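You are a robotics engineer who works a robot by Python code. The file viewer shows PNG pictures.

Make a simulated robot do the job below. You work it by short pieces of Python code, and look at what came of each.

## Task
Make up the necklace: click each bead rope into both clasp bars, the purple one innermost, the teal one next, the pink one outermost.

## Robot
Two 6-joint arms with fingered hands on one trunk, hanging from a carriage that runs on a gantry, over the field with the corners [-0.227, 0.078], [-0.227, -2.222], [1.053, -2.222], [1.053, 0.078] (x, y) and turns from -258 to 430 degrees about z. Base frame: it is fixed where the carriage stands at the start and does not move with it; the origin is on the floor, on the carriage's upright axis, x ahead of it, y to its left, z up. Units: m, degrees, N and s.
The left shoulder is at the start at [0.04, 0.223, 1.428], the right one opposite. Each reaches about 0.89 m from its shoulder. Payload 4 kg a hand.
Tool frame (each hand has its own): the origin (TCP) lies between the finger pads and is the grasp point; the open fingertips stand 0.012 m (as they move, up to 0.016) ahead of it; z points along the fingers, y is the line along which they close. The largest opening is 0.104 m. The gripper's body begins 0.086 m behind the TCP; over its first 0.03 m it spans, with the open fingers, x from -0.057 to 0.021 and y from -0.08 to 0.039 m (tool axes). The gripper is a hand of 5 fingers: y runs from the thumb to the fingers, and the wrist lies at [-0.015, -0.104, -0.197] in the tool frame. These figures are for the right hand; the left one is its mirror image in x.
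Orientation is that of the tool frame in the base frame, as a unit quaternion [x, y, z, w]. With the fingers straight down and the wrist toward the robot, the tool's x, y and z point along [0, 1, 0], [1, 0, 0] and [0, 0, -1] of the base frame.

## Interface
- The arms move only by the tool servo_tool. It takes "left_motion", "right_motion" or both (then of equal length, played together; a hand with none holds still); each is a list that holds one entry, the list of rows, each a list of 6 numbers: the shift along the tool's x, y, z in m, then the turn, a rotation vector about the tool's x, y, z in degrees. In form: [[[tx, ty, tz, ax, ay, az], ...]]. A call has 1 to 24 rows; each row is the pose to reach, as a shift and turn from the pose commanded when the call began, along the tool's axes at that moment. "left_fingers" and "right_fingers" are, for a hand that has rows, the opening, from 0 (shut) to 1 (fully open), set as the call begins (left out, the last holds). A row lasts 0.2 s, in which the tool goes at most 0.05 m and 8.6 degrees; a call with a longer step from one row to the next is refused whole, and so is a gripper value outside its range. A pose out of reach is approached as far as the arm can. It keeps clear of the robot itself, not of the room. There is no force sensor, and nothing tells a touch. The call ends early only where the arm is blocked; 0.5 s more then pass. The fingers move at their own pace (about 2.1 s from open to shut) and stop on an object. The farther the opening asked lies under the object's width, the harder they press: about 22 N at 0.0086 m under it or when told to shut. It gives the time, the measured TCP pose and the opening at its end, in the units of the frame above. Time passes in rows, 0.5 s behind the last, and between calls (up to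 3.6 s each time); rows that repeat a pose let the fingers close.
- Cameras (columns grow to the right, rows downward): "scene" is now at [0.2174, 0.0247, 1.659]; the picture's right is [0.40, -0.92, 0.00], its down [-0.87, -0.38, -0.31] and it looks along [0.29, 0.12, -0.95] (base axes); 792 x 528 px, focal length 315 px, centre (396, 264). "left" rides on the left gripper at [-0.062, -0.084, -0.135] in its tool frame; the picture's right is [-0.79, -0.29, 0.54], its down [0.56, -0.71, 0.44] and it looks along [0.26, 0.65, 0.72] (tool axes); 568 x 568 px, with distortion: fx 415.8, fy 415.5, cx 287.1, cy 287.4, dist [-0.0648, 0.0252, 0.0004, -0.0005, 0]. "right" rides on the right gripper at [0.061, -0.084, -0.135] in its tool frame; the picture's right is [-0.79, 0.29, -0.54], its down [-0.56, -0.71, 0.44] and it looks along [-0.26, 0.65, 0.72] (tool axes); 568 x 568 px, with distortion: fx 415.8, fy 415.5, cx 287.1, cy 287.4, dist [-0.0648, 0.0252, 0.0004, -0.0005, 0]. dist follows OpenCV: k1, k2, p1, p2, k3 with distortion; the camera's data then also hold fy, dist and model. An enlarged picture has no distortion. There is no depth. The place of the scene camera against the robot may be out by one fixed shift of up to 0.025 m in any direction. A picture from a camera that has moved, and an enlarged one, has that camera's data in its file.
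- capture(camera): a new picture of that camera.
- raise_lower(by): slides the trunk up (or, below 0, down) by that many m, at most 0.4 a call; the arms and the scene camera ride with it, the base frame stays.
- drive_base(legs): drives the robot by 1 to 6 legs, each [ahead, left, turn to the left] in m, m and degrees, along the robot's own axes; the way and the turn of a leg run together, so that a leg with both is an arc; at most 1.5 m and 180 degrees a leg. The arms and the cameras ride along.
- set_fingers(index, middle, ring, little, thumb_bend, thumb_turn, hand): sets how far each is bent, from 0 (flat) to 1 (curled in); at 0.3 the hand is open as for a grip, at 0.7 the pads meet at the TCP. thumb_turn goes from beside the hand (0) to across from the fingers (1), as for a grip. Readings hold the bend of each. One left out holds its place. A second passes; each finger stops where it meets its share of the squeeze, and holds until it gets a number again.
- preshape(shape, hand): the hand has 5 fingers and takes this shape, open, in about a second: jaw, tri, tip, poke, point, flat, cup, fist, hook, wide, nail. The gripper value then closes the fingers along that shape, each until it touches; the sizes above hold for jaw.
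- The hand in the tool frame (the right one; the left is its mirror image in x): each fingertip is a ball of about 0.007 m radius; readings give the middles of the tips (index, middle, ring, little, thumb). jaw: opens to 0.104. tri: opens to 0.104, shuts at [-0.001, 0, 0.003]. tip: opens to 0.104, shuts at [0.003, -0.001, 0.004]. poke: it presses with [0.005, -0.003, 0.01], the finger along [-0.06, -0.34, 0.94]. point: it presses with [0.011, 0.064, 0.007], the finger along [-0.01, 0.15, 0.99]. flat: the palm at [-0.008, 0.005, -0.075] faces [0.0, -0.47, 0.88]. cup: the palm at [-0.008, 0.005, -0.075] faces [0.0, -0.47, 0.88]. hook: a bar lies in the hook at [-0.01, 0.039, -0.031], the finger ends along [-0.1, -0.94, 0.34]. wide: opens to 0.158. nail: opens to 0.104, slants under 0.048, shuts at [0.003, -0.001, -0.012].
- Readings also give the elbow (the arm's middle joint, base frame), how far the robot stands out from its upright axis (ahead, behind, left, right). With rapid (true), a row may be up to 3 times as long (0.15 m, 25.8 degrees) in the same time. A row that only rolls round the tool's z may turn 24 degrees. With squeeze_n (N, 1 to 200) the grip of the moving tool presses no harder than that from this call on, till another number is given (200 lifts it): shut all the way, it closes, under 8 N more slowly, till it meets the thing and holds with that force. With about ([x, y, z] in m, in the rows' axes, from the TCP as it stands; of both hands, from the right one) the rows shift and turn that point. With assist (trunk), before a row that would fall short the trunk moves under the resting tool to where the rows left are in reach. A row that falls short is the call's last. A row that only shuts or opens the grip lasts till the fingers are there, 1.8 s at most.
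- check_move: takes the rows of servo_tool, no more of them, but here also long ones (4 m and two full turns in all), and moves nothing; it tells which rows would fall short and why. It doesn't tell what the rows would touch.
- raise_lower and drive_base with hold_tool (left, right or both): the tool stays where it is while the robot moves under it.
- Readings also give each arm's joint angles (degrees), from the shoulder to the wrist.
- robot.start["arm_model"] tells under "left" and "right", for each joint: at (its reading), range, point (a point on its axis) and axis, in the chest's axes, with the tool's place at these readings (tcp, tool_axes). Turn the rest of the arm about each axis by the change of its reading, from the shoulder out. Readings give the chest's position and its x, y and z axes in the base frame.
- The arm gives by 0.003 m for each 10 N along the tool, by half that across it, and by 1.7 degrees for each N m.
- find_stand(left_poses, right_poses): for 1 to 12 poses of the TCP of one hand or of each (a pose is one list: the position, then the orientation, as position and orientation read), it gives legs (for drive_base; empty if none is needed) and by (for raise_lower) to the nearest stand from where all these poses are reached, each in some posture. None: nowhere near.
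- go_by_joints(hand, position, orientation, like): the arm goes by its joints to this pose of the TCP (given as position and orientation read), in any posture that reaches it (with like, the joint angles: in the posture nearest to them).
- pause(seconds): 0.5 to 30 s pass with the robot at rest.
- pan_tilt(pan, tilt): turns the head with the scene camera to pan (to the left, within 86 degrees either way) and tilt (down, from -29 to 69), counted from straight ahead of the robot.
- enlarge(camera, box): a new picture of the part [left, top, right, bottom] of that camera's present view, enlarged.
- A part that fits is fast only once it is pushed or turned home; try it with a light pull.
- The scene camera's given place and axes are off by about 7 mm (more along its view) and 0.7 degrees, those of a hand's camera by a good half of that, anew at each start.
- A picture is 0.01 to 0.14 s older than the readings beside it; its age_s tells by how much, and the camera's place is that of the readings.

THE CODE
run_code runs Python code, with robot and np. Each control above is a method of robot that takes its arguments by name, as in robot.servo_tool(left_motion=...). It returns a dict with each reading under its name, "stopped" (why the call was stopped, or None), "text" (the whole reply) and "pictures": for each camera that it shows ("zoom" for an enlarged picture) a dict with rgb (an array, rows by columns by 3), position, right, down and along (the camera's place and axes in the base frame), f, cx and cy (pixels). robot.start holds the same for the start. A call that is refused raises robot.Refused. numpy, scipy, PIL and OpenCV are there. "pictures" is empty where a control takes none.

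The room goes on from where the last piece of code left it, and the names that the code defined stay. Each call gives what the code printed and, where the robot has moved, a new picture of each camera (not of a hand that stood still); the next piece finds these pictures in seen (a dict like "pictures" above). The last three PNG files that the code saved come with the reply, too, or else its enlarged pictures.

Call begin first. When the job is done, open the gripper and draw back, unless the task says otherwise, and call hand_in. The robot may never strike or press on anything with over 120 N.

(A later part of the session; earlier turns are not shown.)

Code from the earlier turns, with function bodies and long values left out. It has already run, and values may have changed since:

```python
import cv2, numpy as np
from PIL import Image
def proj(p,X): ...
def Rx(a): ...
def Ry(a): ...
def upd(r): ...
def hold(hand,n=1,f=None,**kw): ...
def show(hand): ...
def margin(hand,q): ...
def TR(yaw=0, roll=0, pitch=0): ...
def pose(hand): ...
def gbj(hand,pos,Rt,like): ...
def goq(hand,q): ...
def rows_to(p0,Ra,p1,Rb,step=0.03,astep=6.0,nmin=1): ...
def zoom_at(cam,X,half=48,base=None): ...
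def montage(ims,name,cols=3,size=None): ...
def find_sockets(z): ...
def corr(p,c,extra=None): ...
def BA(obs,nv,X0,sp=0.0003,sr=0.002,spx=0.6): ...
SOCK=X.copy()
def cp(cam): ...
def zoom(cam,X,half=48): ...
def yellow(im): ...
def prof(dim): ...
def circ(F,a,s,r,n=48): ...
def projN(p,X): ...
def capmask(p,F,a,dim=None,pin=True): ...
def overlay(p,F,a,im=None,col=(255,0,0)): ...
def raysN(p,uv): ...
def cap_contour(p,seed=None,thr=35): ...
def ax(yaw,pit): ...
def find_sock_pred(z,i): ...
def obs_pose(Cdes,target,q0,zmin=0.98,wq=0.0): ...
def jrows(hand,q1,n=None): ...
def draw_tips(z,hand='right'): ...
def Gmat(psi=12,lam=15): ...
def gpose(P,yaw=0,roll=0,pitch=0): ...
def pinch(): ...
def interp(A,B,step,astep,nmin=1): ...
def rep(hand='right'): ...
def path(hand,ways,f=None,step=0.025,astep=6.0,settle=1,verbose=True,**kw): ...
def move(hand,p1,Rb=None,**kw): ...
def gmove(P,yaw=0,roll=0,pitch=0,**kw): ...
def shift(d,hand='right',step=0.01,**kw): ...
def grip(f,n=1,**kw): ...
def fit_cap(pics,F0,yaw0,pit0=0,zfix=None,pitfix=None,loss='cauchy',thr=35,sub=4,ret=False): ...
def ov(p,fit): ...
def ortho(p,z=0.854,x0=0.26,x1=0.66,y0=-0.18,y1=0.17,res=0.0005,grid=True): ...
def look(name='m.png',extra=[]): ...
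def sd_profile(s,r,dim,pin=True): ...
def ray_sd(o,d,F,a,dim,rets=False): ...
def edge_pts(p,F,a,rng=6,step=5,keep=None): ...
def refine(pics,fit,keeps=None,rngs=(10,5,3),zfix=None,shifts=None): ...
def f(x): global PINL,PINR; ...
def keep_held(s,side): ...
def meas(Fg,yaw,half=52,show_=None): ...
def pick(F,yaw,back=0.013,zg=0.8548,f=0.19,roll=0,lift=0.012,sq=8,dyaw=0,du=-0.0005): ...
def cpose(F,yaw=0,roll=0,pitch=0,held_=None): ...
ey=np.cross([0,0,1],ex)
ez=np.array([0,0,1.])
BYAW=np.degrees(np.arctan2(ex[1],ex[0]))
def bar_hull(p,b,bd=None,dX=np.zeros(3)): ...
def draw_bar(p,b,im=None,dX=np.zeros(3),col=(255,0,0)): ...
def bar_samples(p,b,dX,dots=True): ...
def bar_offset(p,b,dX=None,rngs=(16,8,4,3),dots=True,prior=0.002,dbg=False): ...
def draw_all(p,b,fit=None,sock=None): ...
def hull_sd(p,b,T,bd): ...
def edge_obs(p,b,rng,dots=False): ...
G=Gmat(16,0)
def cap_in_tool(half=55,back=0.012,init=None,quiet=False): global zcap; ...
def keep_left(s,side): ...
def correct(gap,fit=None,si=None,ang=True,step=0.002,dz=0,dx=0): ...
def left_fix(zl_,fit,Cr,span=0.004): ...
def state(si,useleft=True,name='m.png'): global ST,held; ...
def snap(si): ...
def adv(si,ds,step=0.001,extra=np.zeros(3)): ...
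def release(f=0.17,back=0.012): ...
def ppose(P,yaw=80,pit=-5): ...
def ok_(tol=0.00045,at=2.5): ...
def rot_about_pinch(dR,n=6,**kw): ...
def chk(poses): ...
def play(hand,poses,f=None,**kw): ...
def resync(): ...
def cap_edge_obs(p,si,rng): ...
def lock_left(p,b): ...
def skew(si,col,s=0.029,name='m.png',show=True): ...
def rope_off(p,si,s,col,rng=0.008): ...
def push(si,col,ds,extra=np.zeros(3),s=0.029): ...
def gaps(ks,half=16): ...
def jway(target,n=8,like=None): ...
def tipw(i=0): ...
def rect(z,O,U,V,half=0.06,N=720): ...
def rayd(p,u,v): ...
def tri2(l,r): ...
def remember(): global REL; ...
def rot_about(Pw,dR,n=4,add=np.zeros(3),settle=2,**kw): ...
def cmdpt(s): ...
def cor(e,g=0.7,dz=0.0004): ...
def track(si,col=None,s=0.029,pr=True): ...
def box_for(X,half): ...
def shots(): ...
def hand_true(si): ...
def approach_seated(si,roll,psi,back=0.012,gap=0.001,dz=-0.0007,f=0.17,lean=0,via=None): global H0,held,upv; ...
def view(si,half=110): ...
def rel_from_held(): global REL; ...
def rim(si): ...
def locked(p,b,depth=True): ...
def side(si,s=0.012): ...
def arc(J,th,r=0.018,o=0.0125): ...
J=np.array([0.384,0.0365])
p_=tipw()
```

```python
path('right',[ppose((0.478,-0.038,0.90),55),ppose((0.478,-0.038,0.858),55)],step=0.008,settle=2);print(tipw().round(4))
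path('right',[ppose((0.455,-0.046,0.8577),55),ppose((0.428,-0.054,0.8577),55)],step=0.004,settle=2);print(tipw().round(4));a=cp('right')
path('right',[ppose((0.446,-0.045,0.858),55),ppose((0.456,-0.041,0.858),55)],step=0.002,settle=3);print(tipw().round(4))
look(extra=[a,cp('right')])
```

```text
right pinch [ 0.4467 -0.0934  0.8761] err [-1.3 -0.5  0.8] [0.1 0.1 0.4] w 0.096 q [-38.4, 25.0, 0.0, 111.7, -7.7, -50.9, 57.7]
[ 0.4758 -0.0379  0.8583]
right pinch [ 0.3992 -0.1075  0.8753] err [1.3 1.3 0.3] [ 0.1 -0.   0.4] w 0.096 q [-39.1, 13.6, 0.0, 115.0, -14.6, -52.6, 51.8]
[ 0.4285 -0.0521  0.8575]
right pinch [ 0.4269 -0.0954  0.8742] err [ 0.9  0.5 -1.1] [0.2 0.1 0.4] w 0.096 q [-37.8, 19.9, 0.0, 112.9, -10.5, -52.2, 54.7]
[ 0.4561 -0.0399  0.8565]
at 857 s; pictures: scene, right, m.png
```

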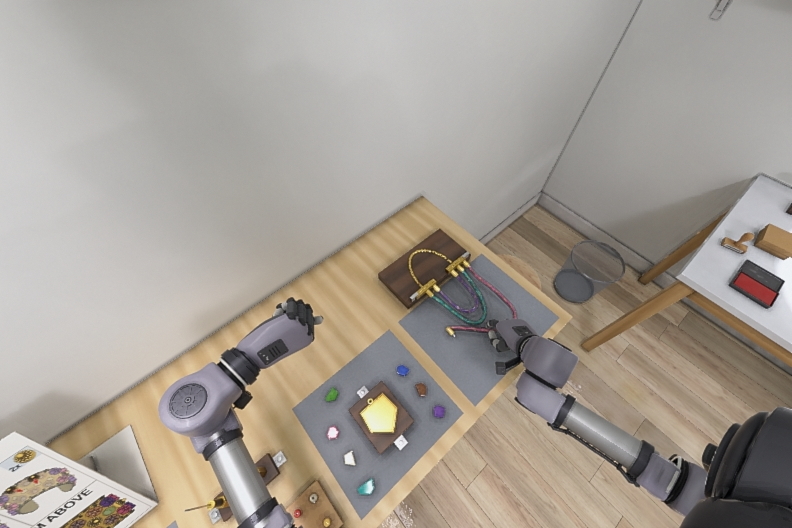

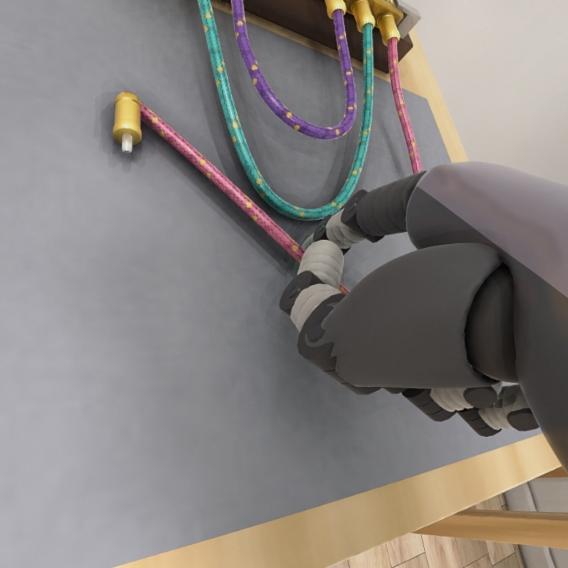

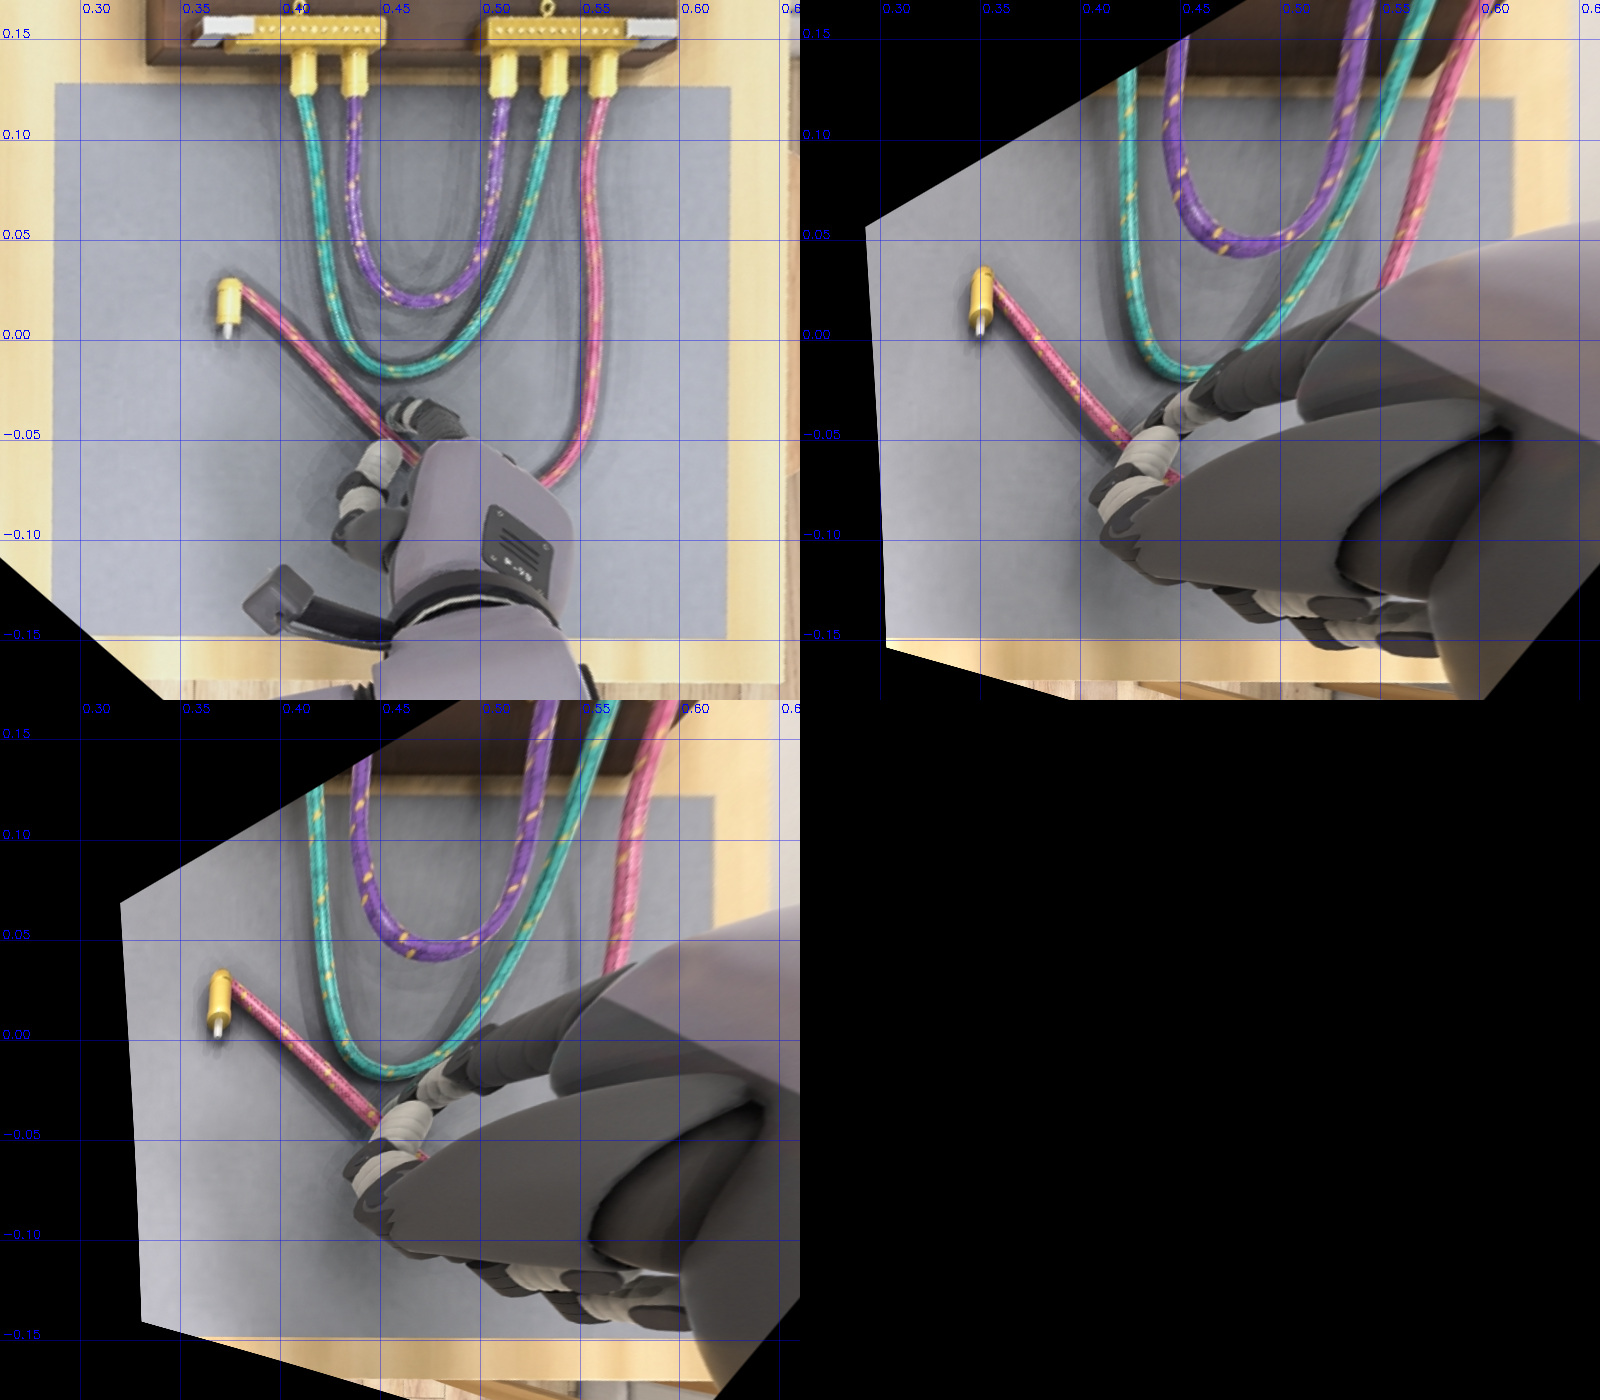

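```python
path('right',[ppose((0.468,-0.038,0.8585),55)],step=0.002,settle=2,verbose=False)
path('right',[ppose((0.469,-0.038,0.90),55)],step=0.008,settle=0,verbose=False)
path('right',[ppose((0.42,-0.01,0.905),70)],step=0.015,settle=2);print(tipw().round(4))
look(extra=[cp('right')])
```

```text
right pinch [ 0.406  -0.0697  0.9227] err [0.9 1.1 0.4] [ 0.1 -0.2  0.3] w 0.096 q [-37.3, 24.4, 0.0, 122.6, -0.6, -56.9, 39.3]
[ 0.42   -0.0086  0.9049]
at 864 s; pictures: scene, right, m.png
```

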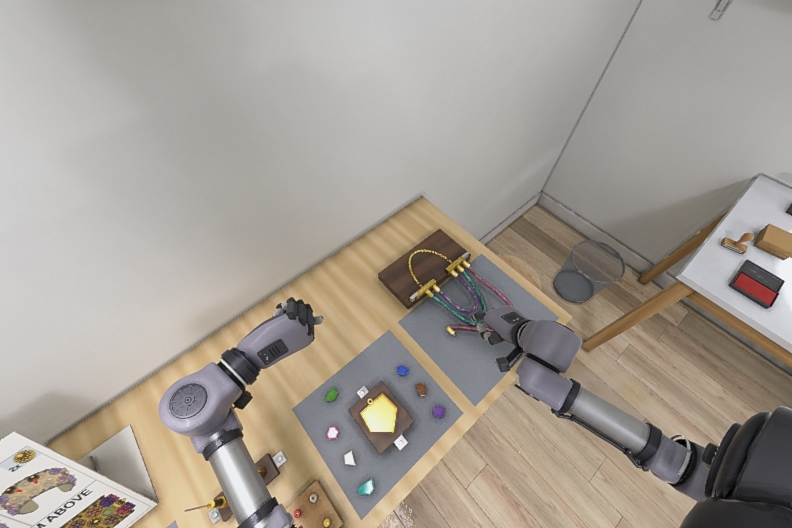

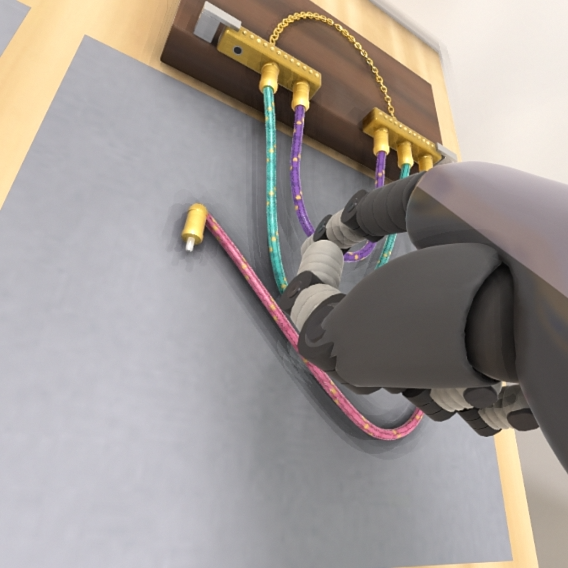

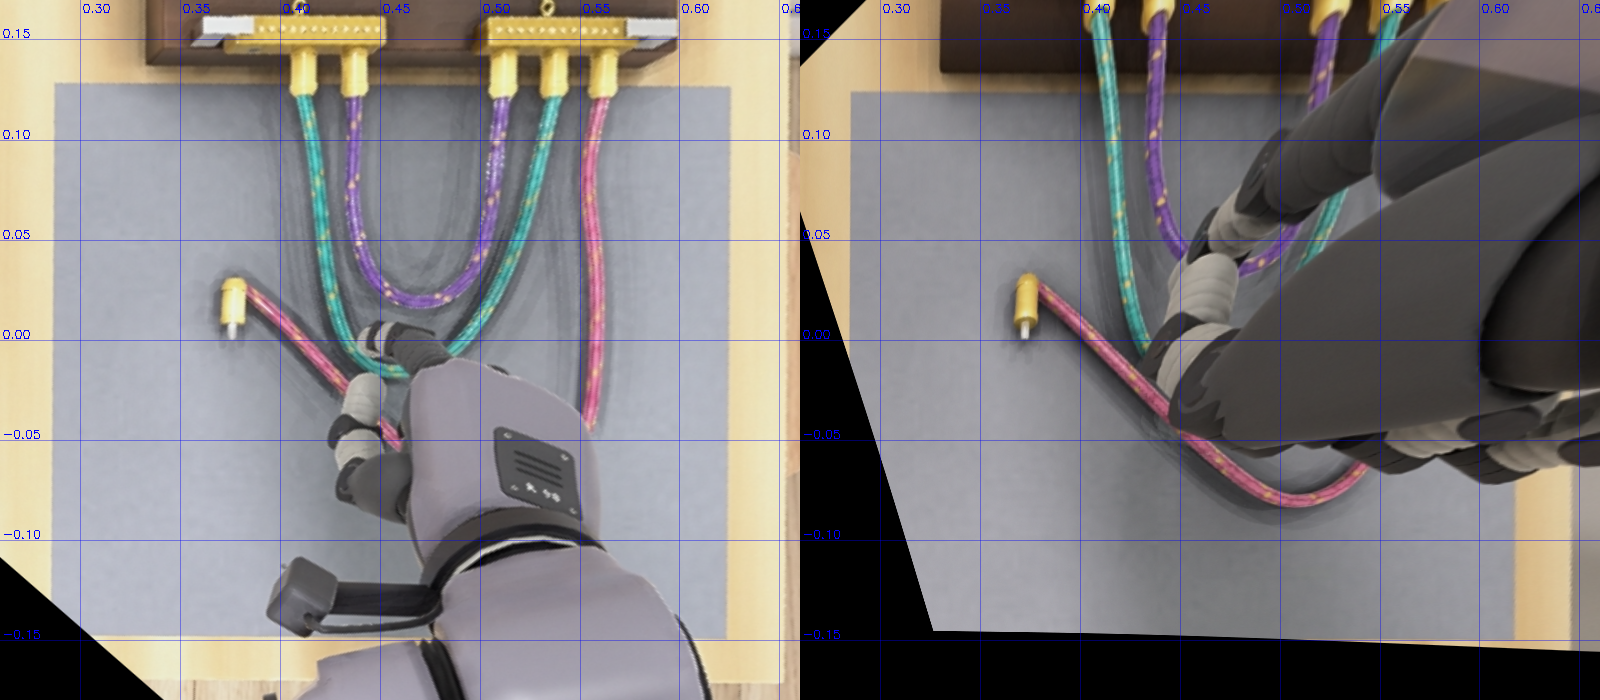

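```python
path('right',[ppose((0.3855,-0.003,0.885),70),ppose((0.3855,-0.003,0.8582),70)],step=0.006,settle=2);print(tipw().round(4))
J=np.array([0.374,0.029])
path('right',[ppose(arc(J-np.array([1,0])*0.00004*(180-th),th,0.022,-0.0115),70) for th in (170,150,130,116)],step=0.0025,settle=2);print(tipw().round(4))
p_=tipw()
path('right',[ppose(p_+[0.002,-0.005,0.002],70),ppose(p_+[0.002,-0.005,0.04],70),ppose((0.40,-0.01,0.915),70)],step=0.01,settle=2)
look(extra=[cp('right')])
```

```text
right pinch [ 0.3705 -0.0624  0.8759] err [-0.1  1.4  0.4] [ 0.1 -0.1  0.2] w 0.096 q [-32.2, 11.2, 0.0, 114.4, -6.3, -53.2, 30.4]
[ 0.3846 -0.0014  0.8581]
right pinch [ 0.3413 -0.0507  0.8767] err [-0.5  1.   1.2] [ 0.1 -0.2  0.2] w 0.096 q [-29.3, 3.8, 0.0, 113.9, -10.3, -55.1, 25.8]
[0.3554 0.0103 0.8589]
right pinch [ 0.3856 -0.07    0.933 ] err [0.5 0.8 0.7] [ 0.1 -0.1  0.3] w 0.096 q [-36.3, 19.4, 0.0, 125.3, -2.6, -60.5, 35.6]
at 873 s; pictures: scene, right, m.png
```

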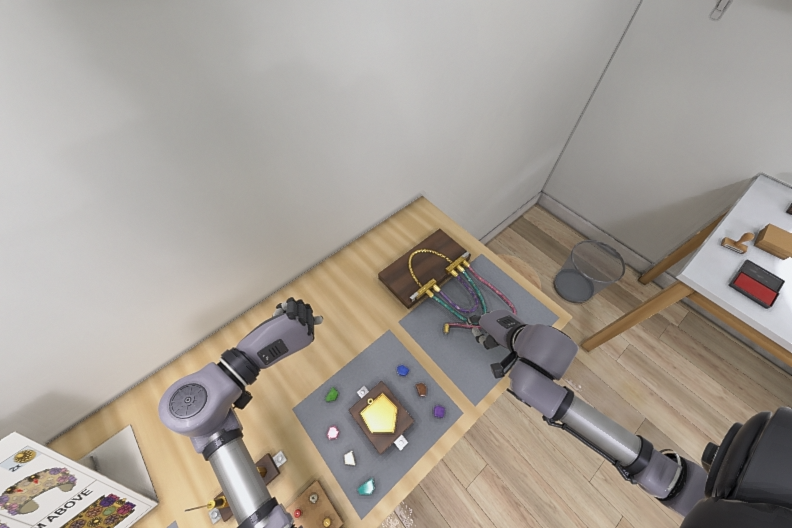

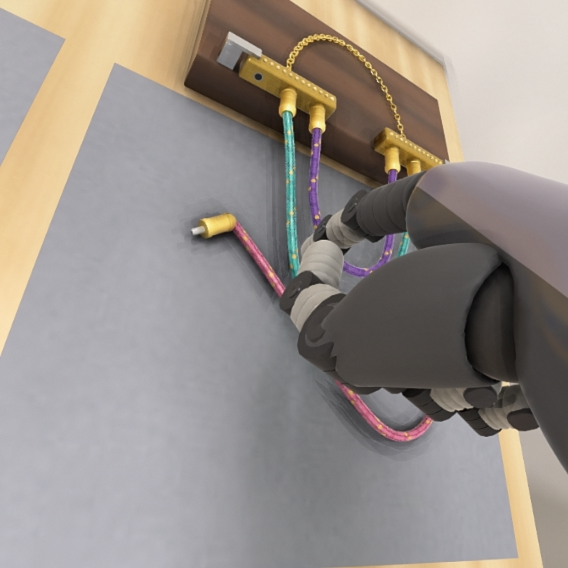

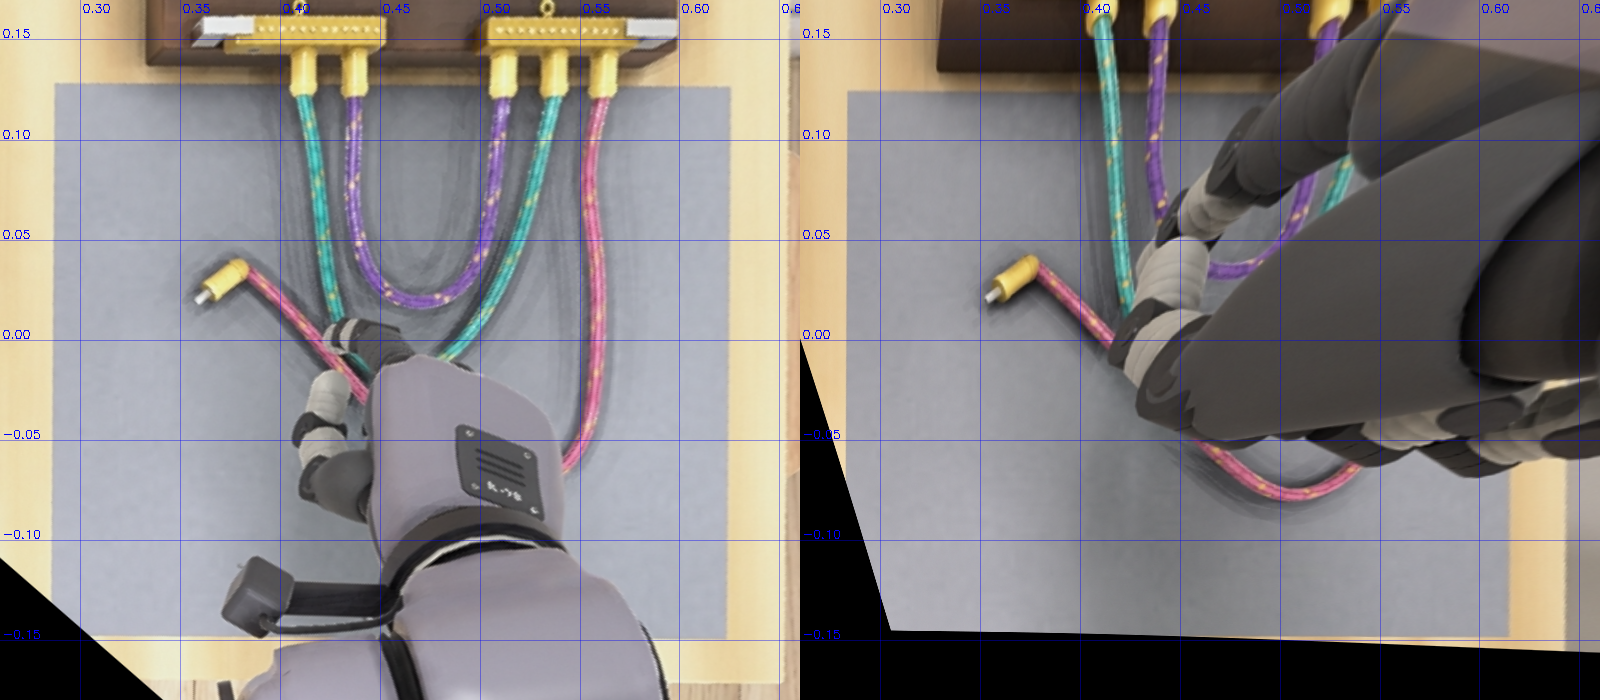

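```python
path('right',[ppose((0.39,0.03,0.94),80)],step=0.015,settle=0,verbose=False)
upd(robot.preshape(shape='nail',hand='right'))
path('right',[gpose((0.378,0.035,0.94),105),gpose((0.379,0.04,0.922),127)],f=0.18,step=0.015,astep=6,settle=3)
ims=[];fit=meas((0.360,0.025),128,show_=ims)
montage(ims+[zoom('left',pinch()-ez*0.04+ey*0.03,90)['rgb']],'m.png',2)
```

```text
right pinch [0.3785 0.0397 0.9219] err [-0.5 -0.3 -0.1] [-0.2  0.1  0.2] w 0.0179 q [-17.3, 28.4, 0.0, 112.2, 35.2, -56.4, -13.5]
cap (array([0.3591, 0.0221, 0.8563]), 127.5737178262894, -0.8342628354020422, 0.37)
at 877 s; pictures: scene, right, m.png
```

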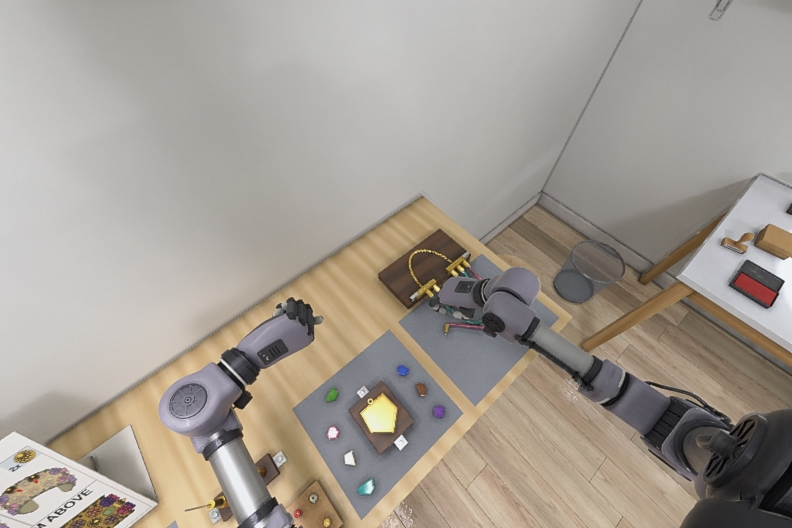

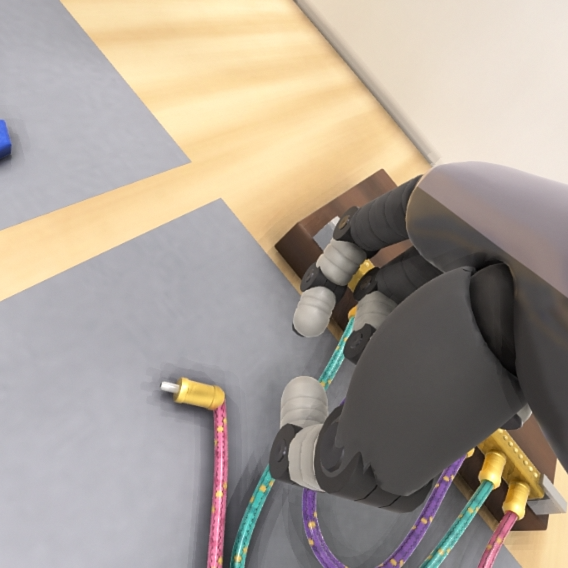

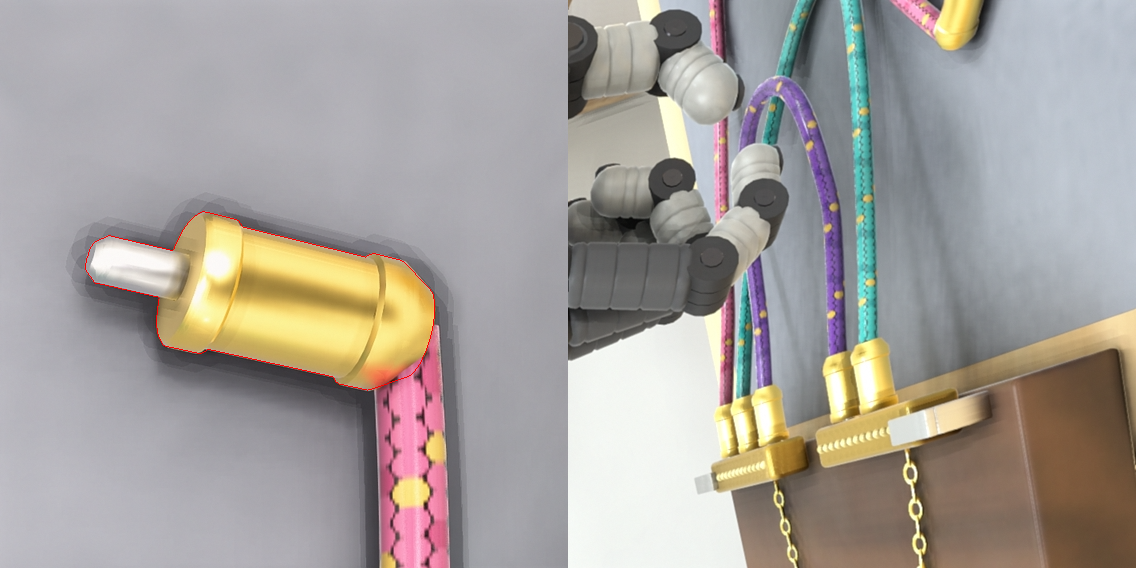

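```python
ims=pick(fit[0],fit[1],back=0.0138,f=0.18,sq=14)
im,fit,held=cap_in_tool()
montage([i['rgb'] for i in ims]+[im],'m.png',2)
```

```text
right pinch [0.3707 0.0315 0.8568] err [0.3 1.4 2. ] [-0.   0.2  0.2] w 0.0191 q [-16.2, 21.5, 0.0, 101.8, 34.7, -50.1, -23.3]
right pinch [0.3718 0.0327 0.8562] err [1.4 2.6 1.4] [-0.   0.1  0.1] w 0.0087 q [-16.2, 21.5, 0.0, 101.8, 34.6, -50.1, -23.3]
  tips [[8.0, 9.2, -13.4], [-0.5, -11.9, -14.4]]
right pinch [0.3697 0.0302 0.8664] err [-0.6 -0.  -0.4] [-0.2  0.1  0.1] w 0.0047 q [-16.7, 22.1, 0.0, 104.0, 34.1, -51.4, -21.7]
  tips [[7.3, 7.0, -12.0], [-0.6, -11.0, -13.2]]
cap in grasp (a,u,down) [13.05 -2.77  1.13] yaw 4.1 pitch up 2.4 res 0.89 58 world [0.3611 0.02   0.8653] [131.7   2.7]
at 885 s; pictures: scene, right, m.png
```

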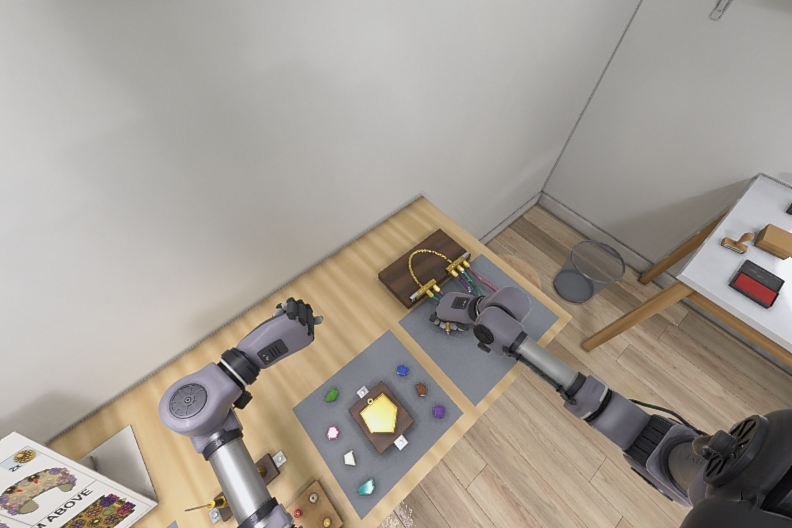

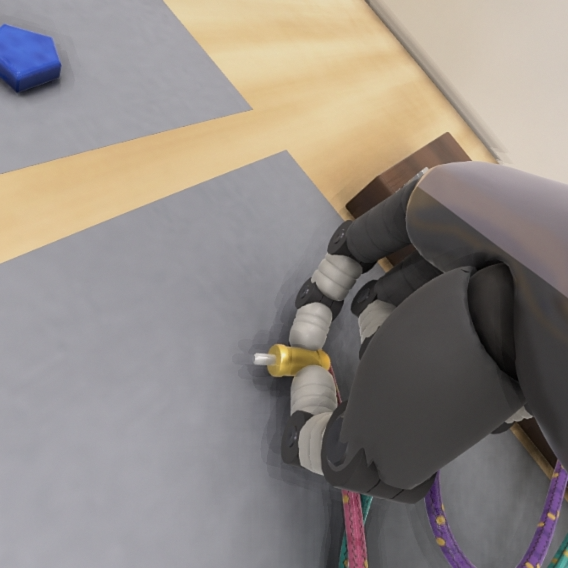

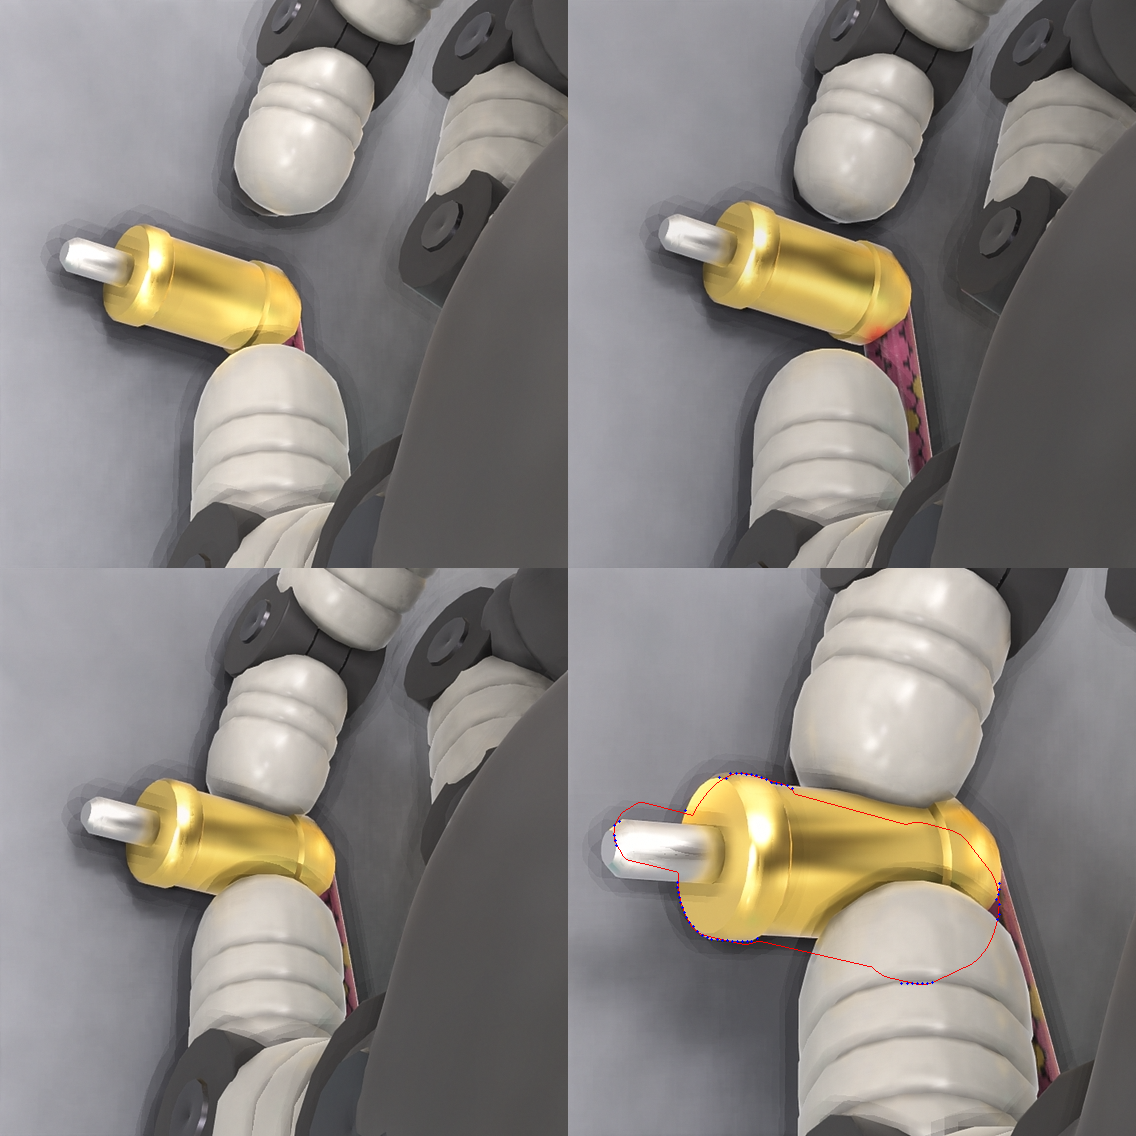

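```python
def cap_in_tool(half=55,back=0.012,init=None,quiet=False):
    p,Rt=pose('right');Gw=Rt@G
    z=zoom('right',pinch()+Gw[:,0]*0.003,half);out=[]
    for dy in (3,8,12):
        a0=Gw@np.array([np.cos(np.radians(dy)),-np.sin(np.radians(dy)),0])
        F0=pinch()+a0*back-Gw[:,1]*0.001+Gw[:,2]*0.0015
        y0,p0=np.degrees(np.arctan2(-a0[0],a0[1])),np.degrees(np.arcsin(a0[2]))
        ct=cap_contour(z,proj(z,F0-a0*0.004))
        dirn=proj(z,F0+a0*0.005)-proj(z,F0);dirn/=np.linalg.norm(dirn);nr=np.array([-dirn[1],dirn[0]])
        m=capmask(z,F0,a0,pin=False);cm=max(cv2.findContours(m,cv2.RETR_EXTERNAL,cv2.CHAIN_APPROX_NONE)[0],key=len)[:,0].astype(float)
        def key(c):
            al=c@dirn;fr=c[al>al.max()-75];return al.max()*dirn+((fr@nr).max()+(fr@nr).min())/2*nr
        dpx=key(ct)-key(cm);dep=(F0-z['position'])@z['along']
        F0=F0+(dpx[0]*z['right']+dpx[1]*z['down'])*dep/z['f']
        try:
            fit=refine(z,(F0,y0,p0),[keep_held],rngs=(14,7,3));ep=edge_pts(z,fit[0],ax(*np.radians(fit[1:3])),3,keep=keep_held)
            out.append((len(ep)-40*fit[3],fit,ep))
        except Exception as e_: print('fit failed',e_)
    _,fit,ep=max(out,key=lambda t:t[0])
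    a=ax(*np.radians(fit[1:3]));Fg=Gw.T@(fit[0]-pinch());ag=Gw.T@a
    if not quiet: print('cap in grasp (a,u,down)',(Fg*1000).round(2),'yaw',round(-np.degrees(np.arctan2(ag[1],ag[0])),1),'pitch up',round(-np.degrees(np.arcsin(ag[2])),1),'res',fit[3],len(ep),'world',fit[0],np.round(fit[1:3],1))
    im=ov(z,fit)
    for u,v in ep: cv2.circle(im,(int(u),int(v)),1,(0,0,255),-1)
    global zcap; zcap=z
    return im,fit,(Rt.T@(fit[0]-p),Rt.T@a)
im,fit,held=cap_in_tool();montage([im],'m.png',1)
W=[cpose((0.35,0.02,0.875),135,0),cpose((0.335,0.045,0.885),85,0),cpose((0.345,0.075,0.895),35,-5),cpose(SOCK[0]-ey*0.040+ez*0.008,BYAW,-14),cpose(SOCK[0]-ey*0.024,BYAW,-25)]
chk(W+[cpose(SOCK[0]+ey*0.006,BYAW+12,-25)])
```

```text
cap in grasp (a,u,down) [13.13 -3.13  2.39] yaw 11.8 pitch up -4.7 res 0.21 107 world [0.3613 0.0197 0.8641] [139.4  -4.5]
10 every row is in reach (array([ 14.9,  -8.6,   0. ,  52.6, -68.2, -85.4, 131.1]), 0.0)
at 889 s; pictures: scene, m.png
```

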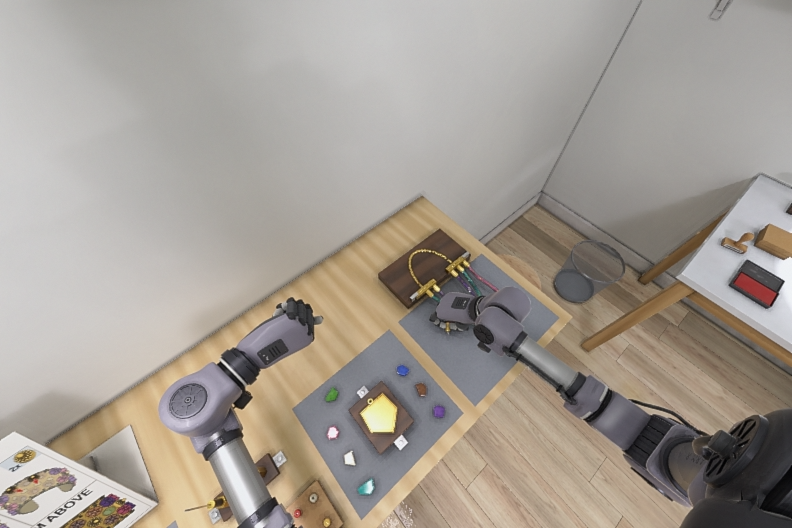

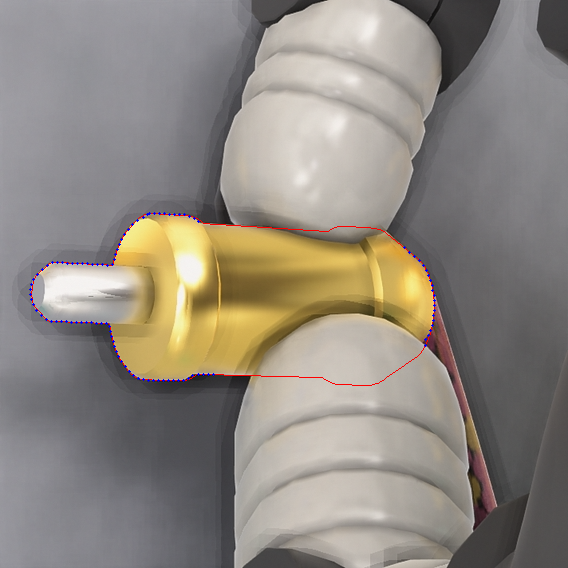

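```python
path('right',W[:4],step=0.008,astep=6,settle=1)
path('right',[cpose(SOCK[0]-ey*0.026+ez*0.001,BYAW,-25)],step=0.005,astep=3,settle=3)
state(0,useleft=False);print(ok_(),held);look('n.png')
```

```text
right pinch [0.3688 0.0821 0.897 ] err [-0.1  1.4 -0.8] [-0.2 -0.  -0. ] w 0.0035 q [11.4, -8.5, 0.0, 66.4, -54.5, -96.8, 126.4]
right pinch [0.3673 0.0951 0.8907] err [-1.5  0.4 -0.1] [-0.   0.1  0.4] w 0.0035 q [15.6, -9.5, 0.0, 52.0, -64.4, -95.2, 137.1]
lock right [-0.66 -0.91 -0.18] 0.47 left [0. 0. 0.] w 0.0035 cam diff [0. 0. 0.]
right only front-socket mm [ -2.32 -23.75  -0.35] tip [ -2.37 -15.85  -0.42] yaw,pitch [ 0.3 -0.5] 0.2
(np.False_, np.float64(0.0158507657494297)) (array([ 0.0151, -0.0092, -0.0093]), array([ 0.8799, -0.4667,  0.0894]))
at 897 s; pictures: scene, right, m.png, n.png
```

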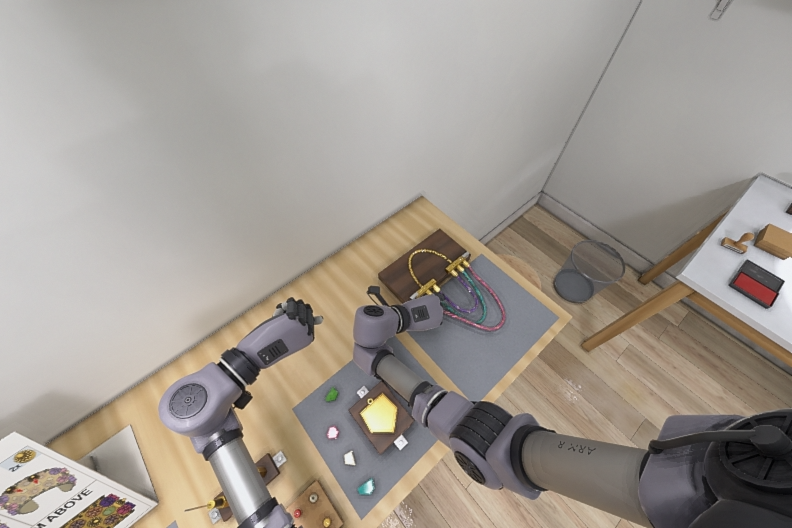

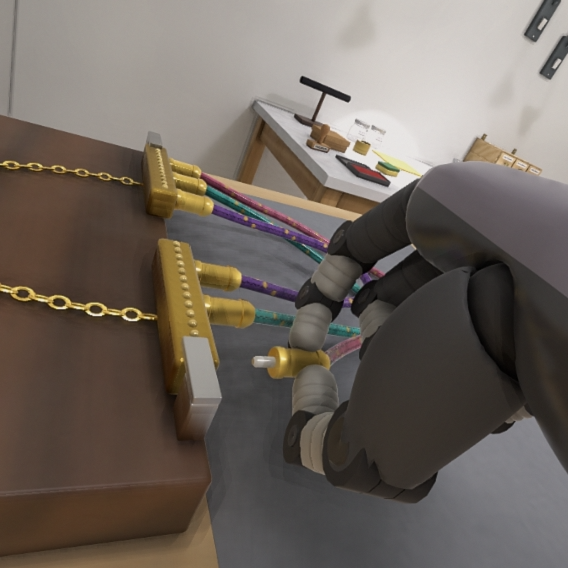

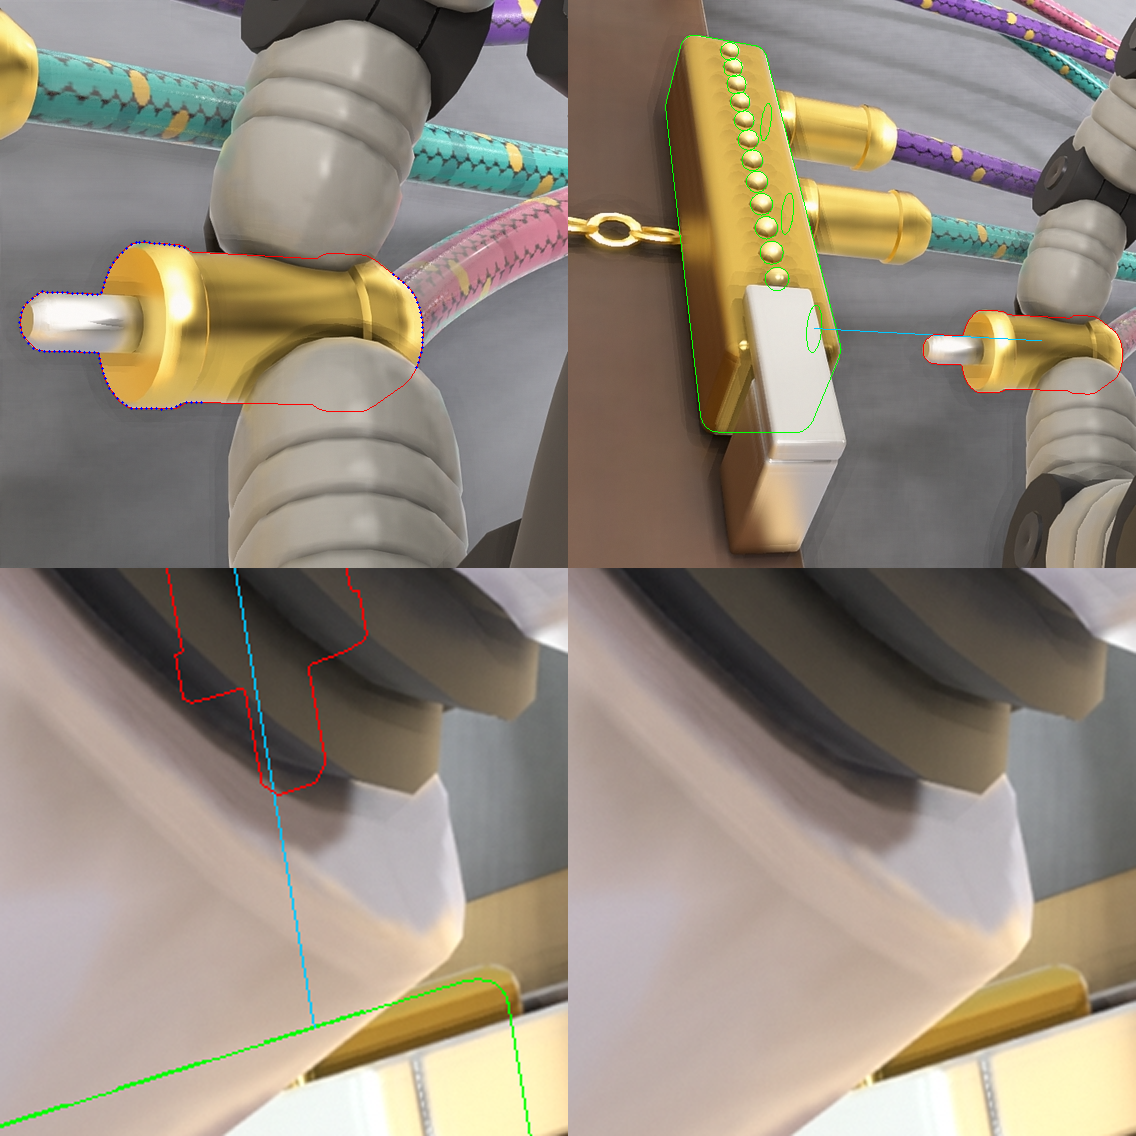

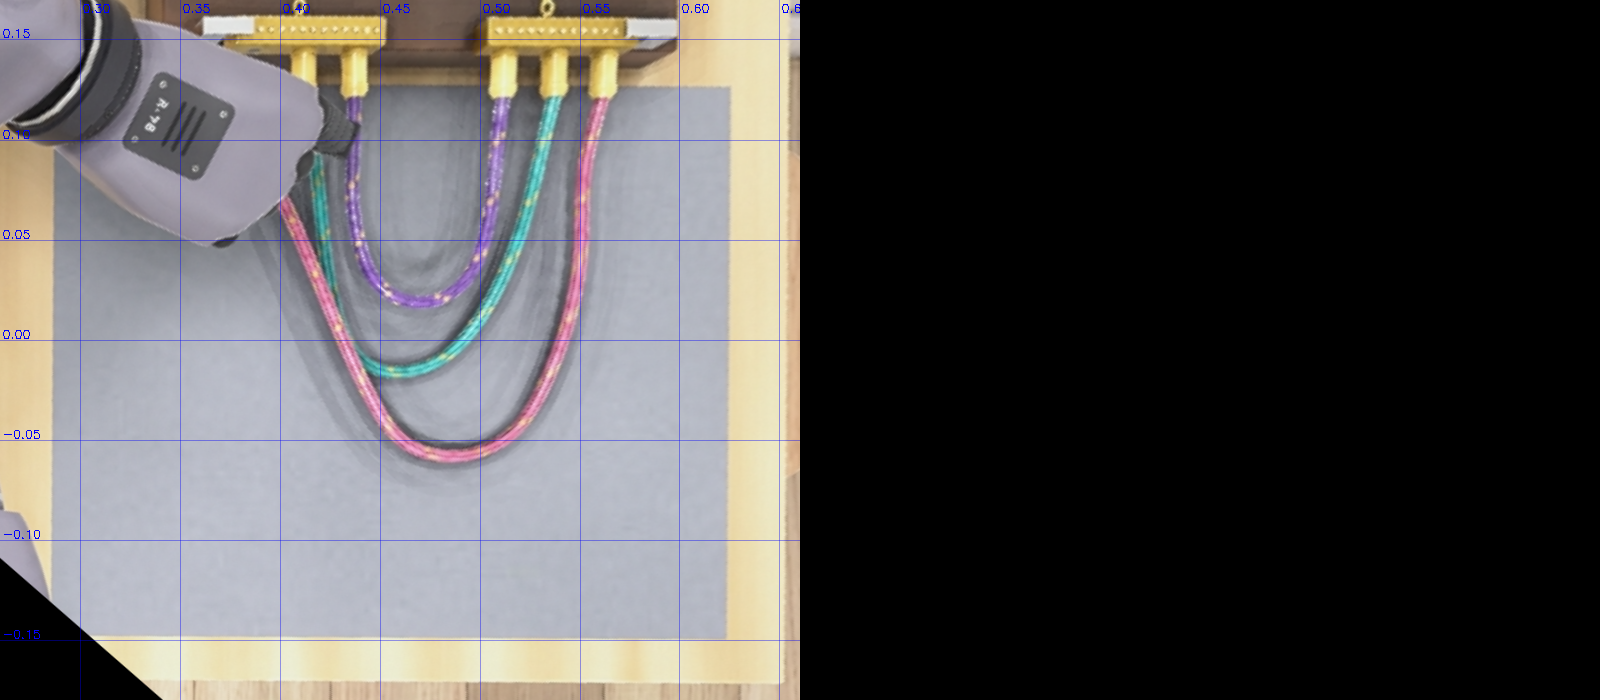

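```python
correct(0.0072,dz=0.0004)
state(0,useleft=False);print(ok_(),held)
```

```text
right pinch [0.3717 0.1031 0.8922] err [ 0.7 -0.2  0.8] [-0.4  0.2  0.3] w 0.0021 q [17.5, -9.0, 0.0, 49.7, -63.6, -95.3, 137.7]
lock right [ 0.28 -2.08 -0.26] 0.48 left [0. 0. 0.] w 0.0021 cam diff [0. 0. 0.]
right only front-socket mm [  1.89 -15.35   0.55] tip [ 1.93 -7.45  0.47] yaw,pitch [-0.3 -0.6] 0.25
(np.False_, np.float64(0.007447157477866208)) (array([ 0.0145, -0.0086, -0.0084]), array([ 0.8806, -0.4643,  0.0944]))
at 898 s; pictures: scene, right, m.png
```

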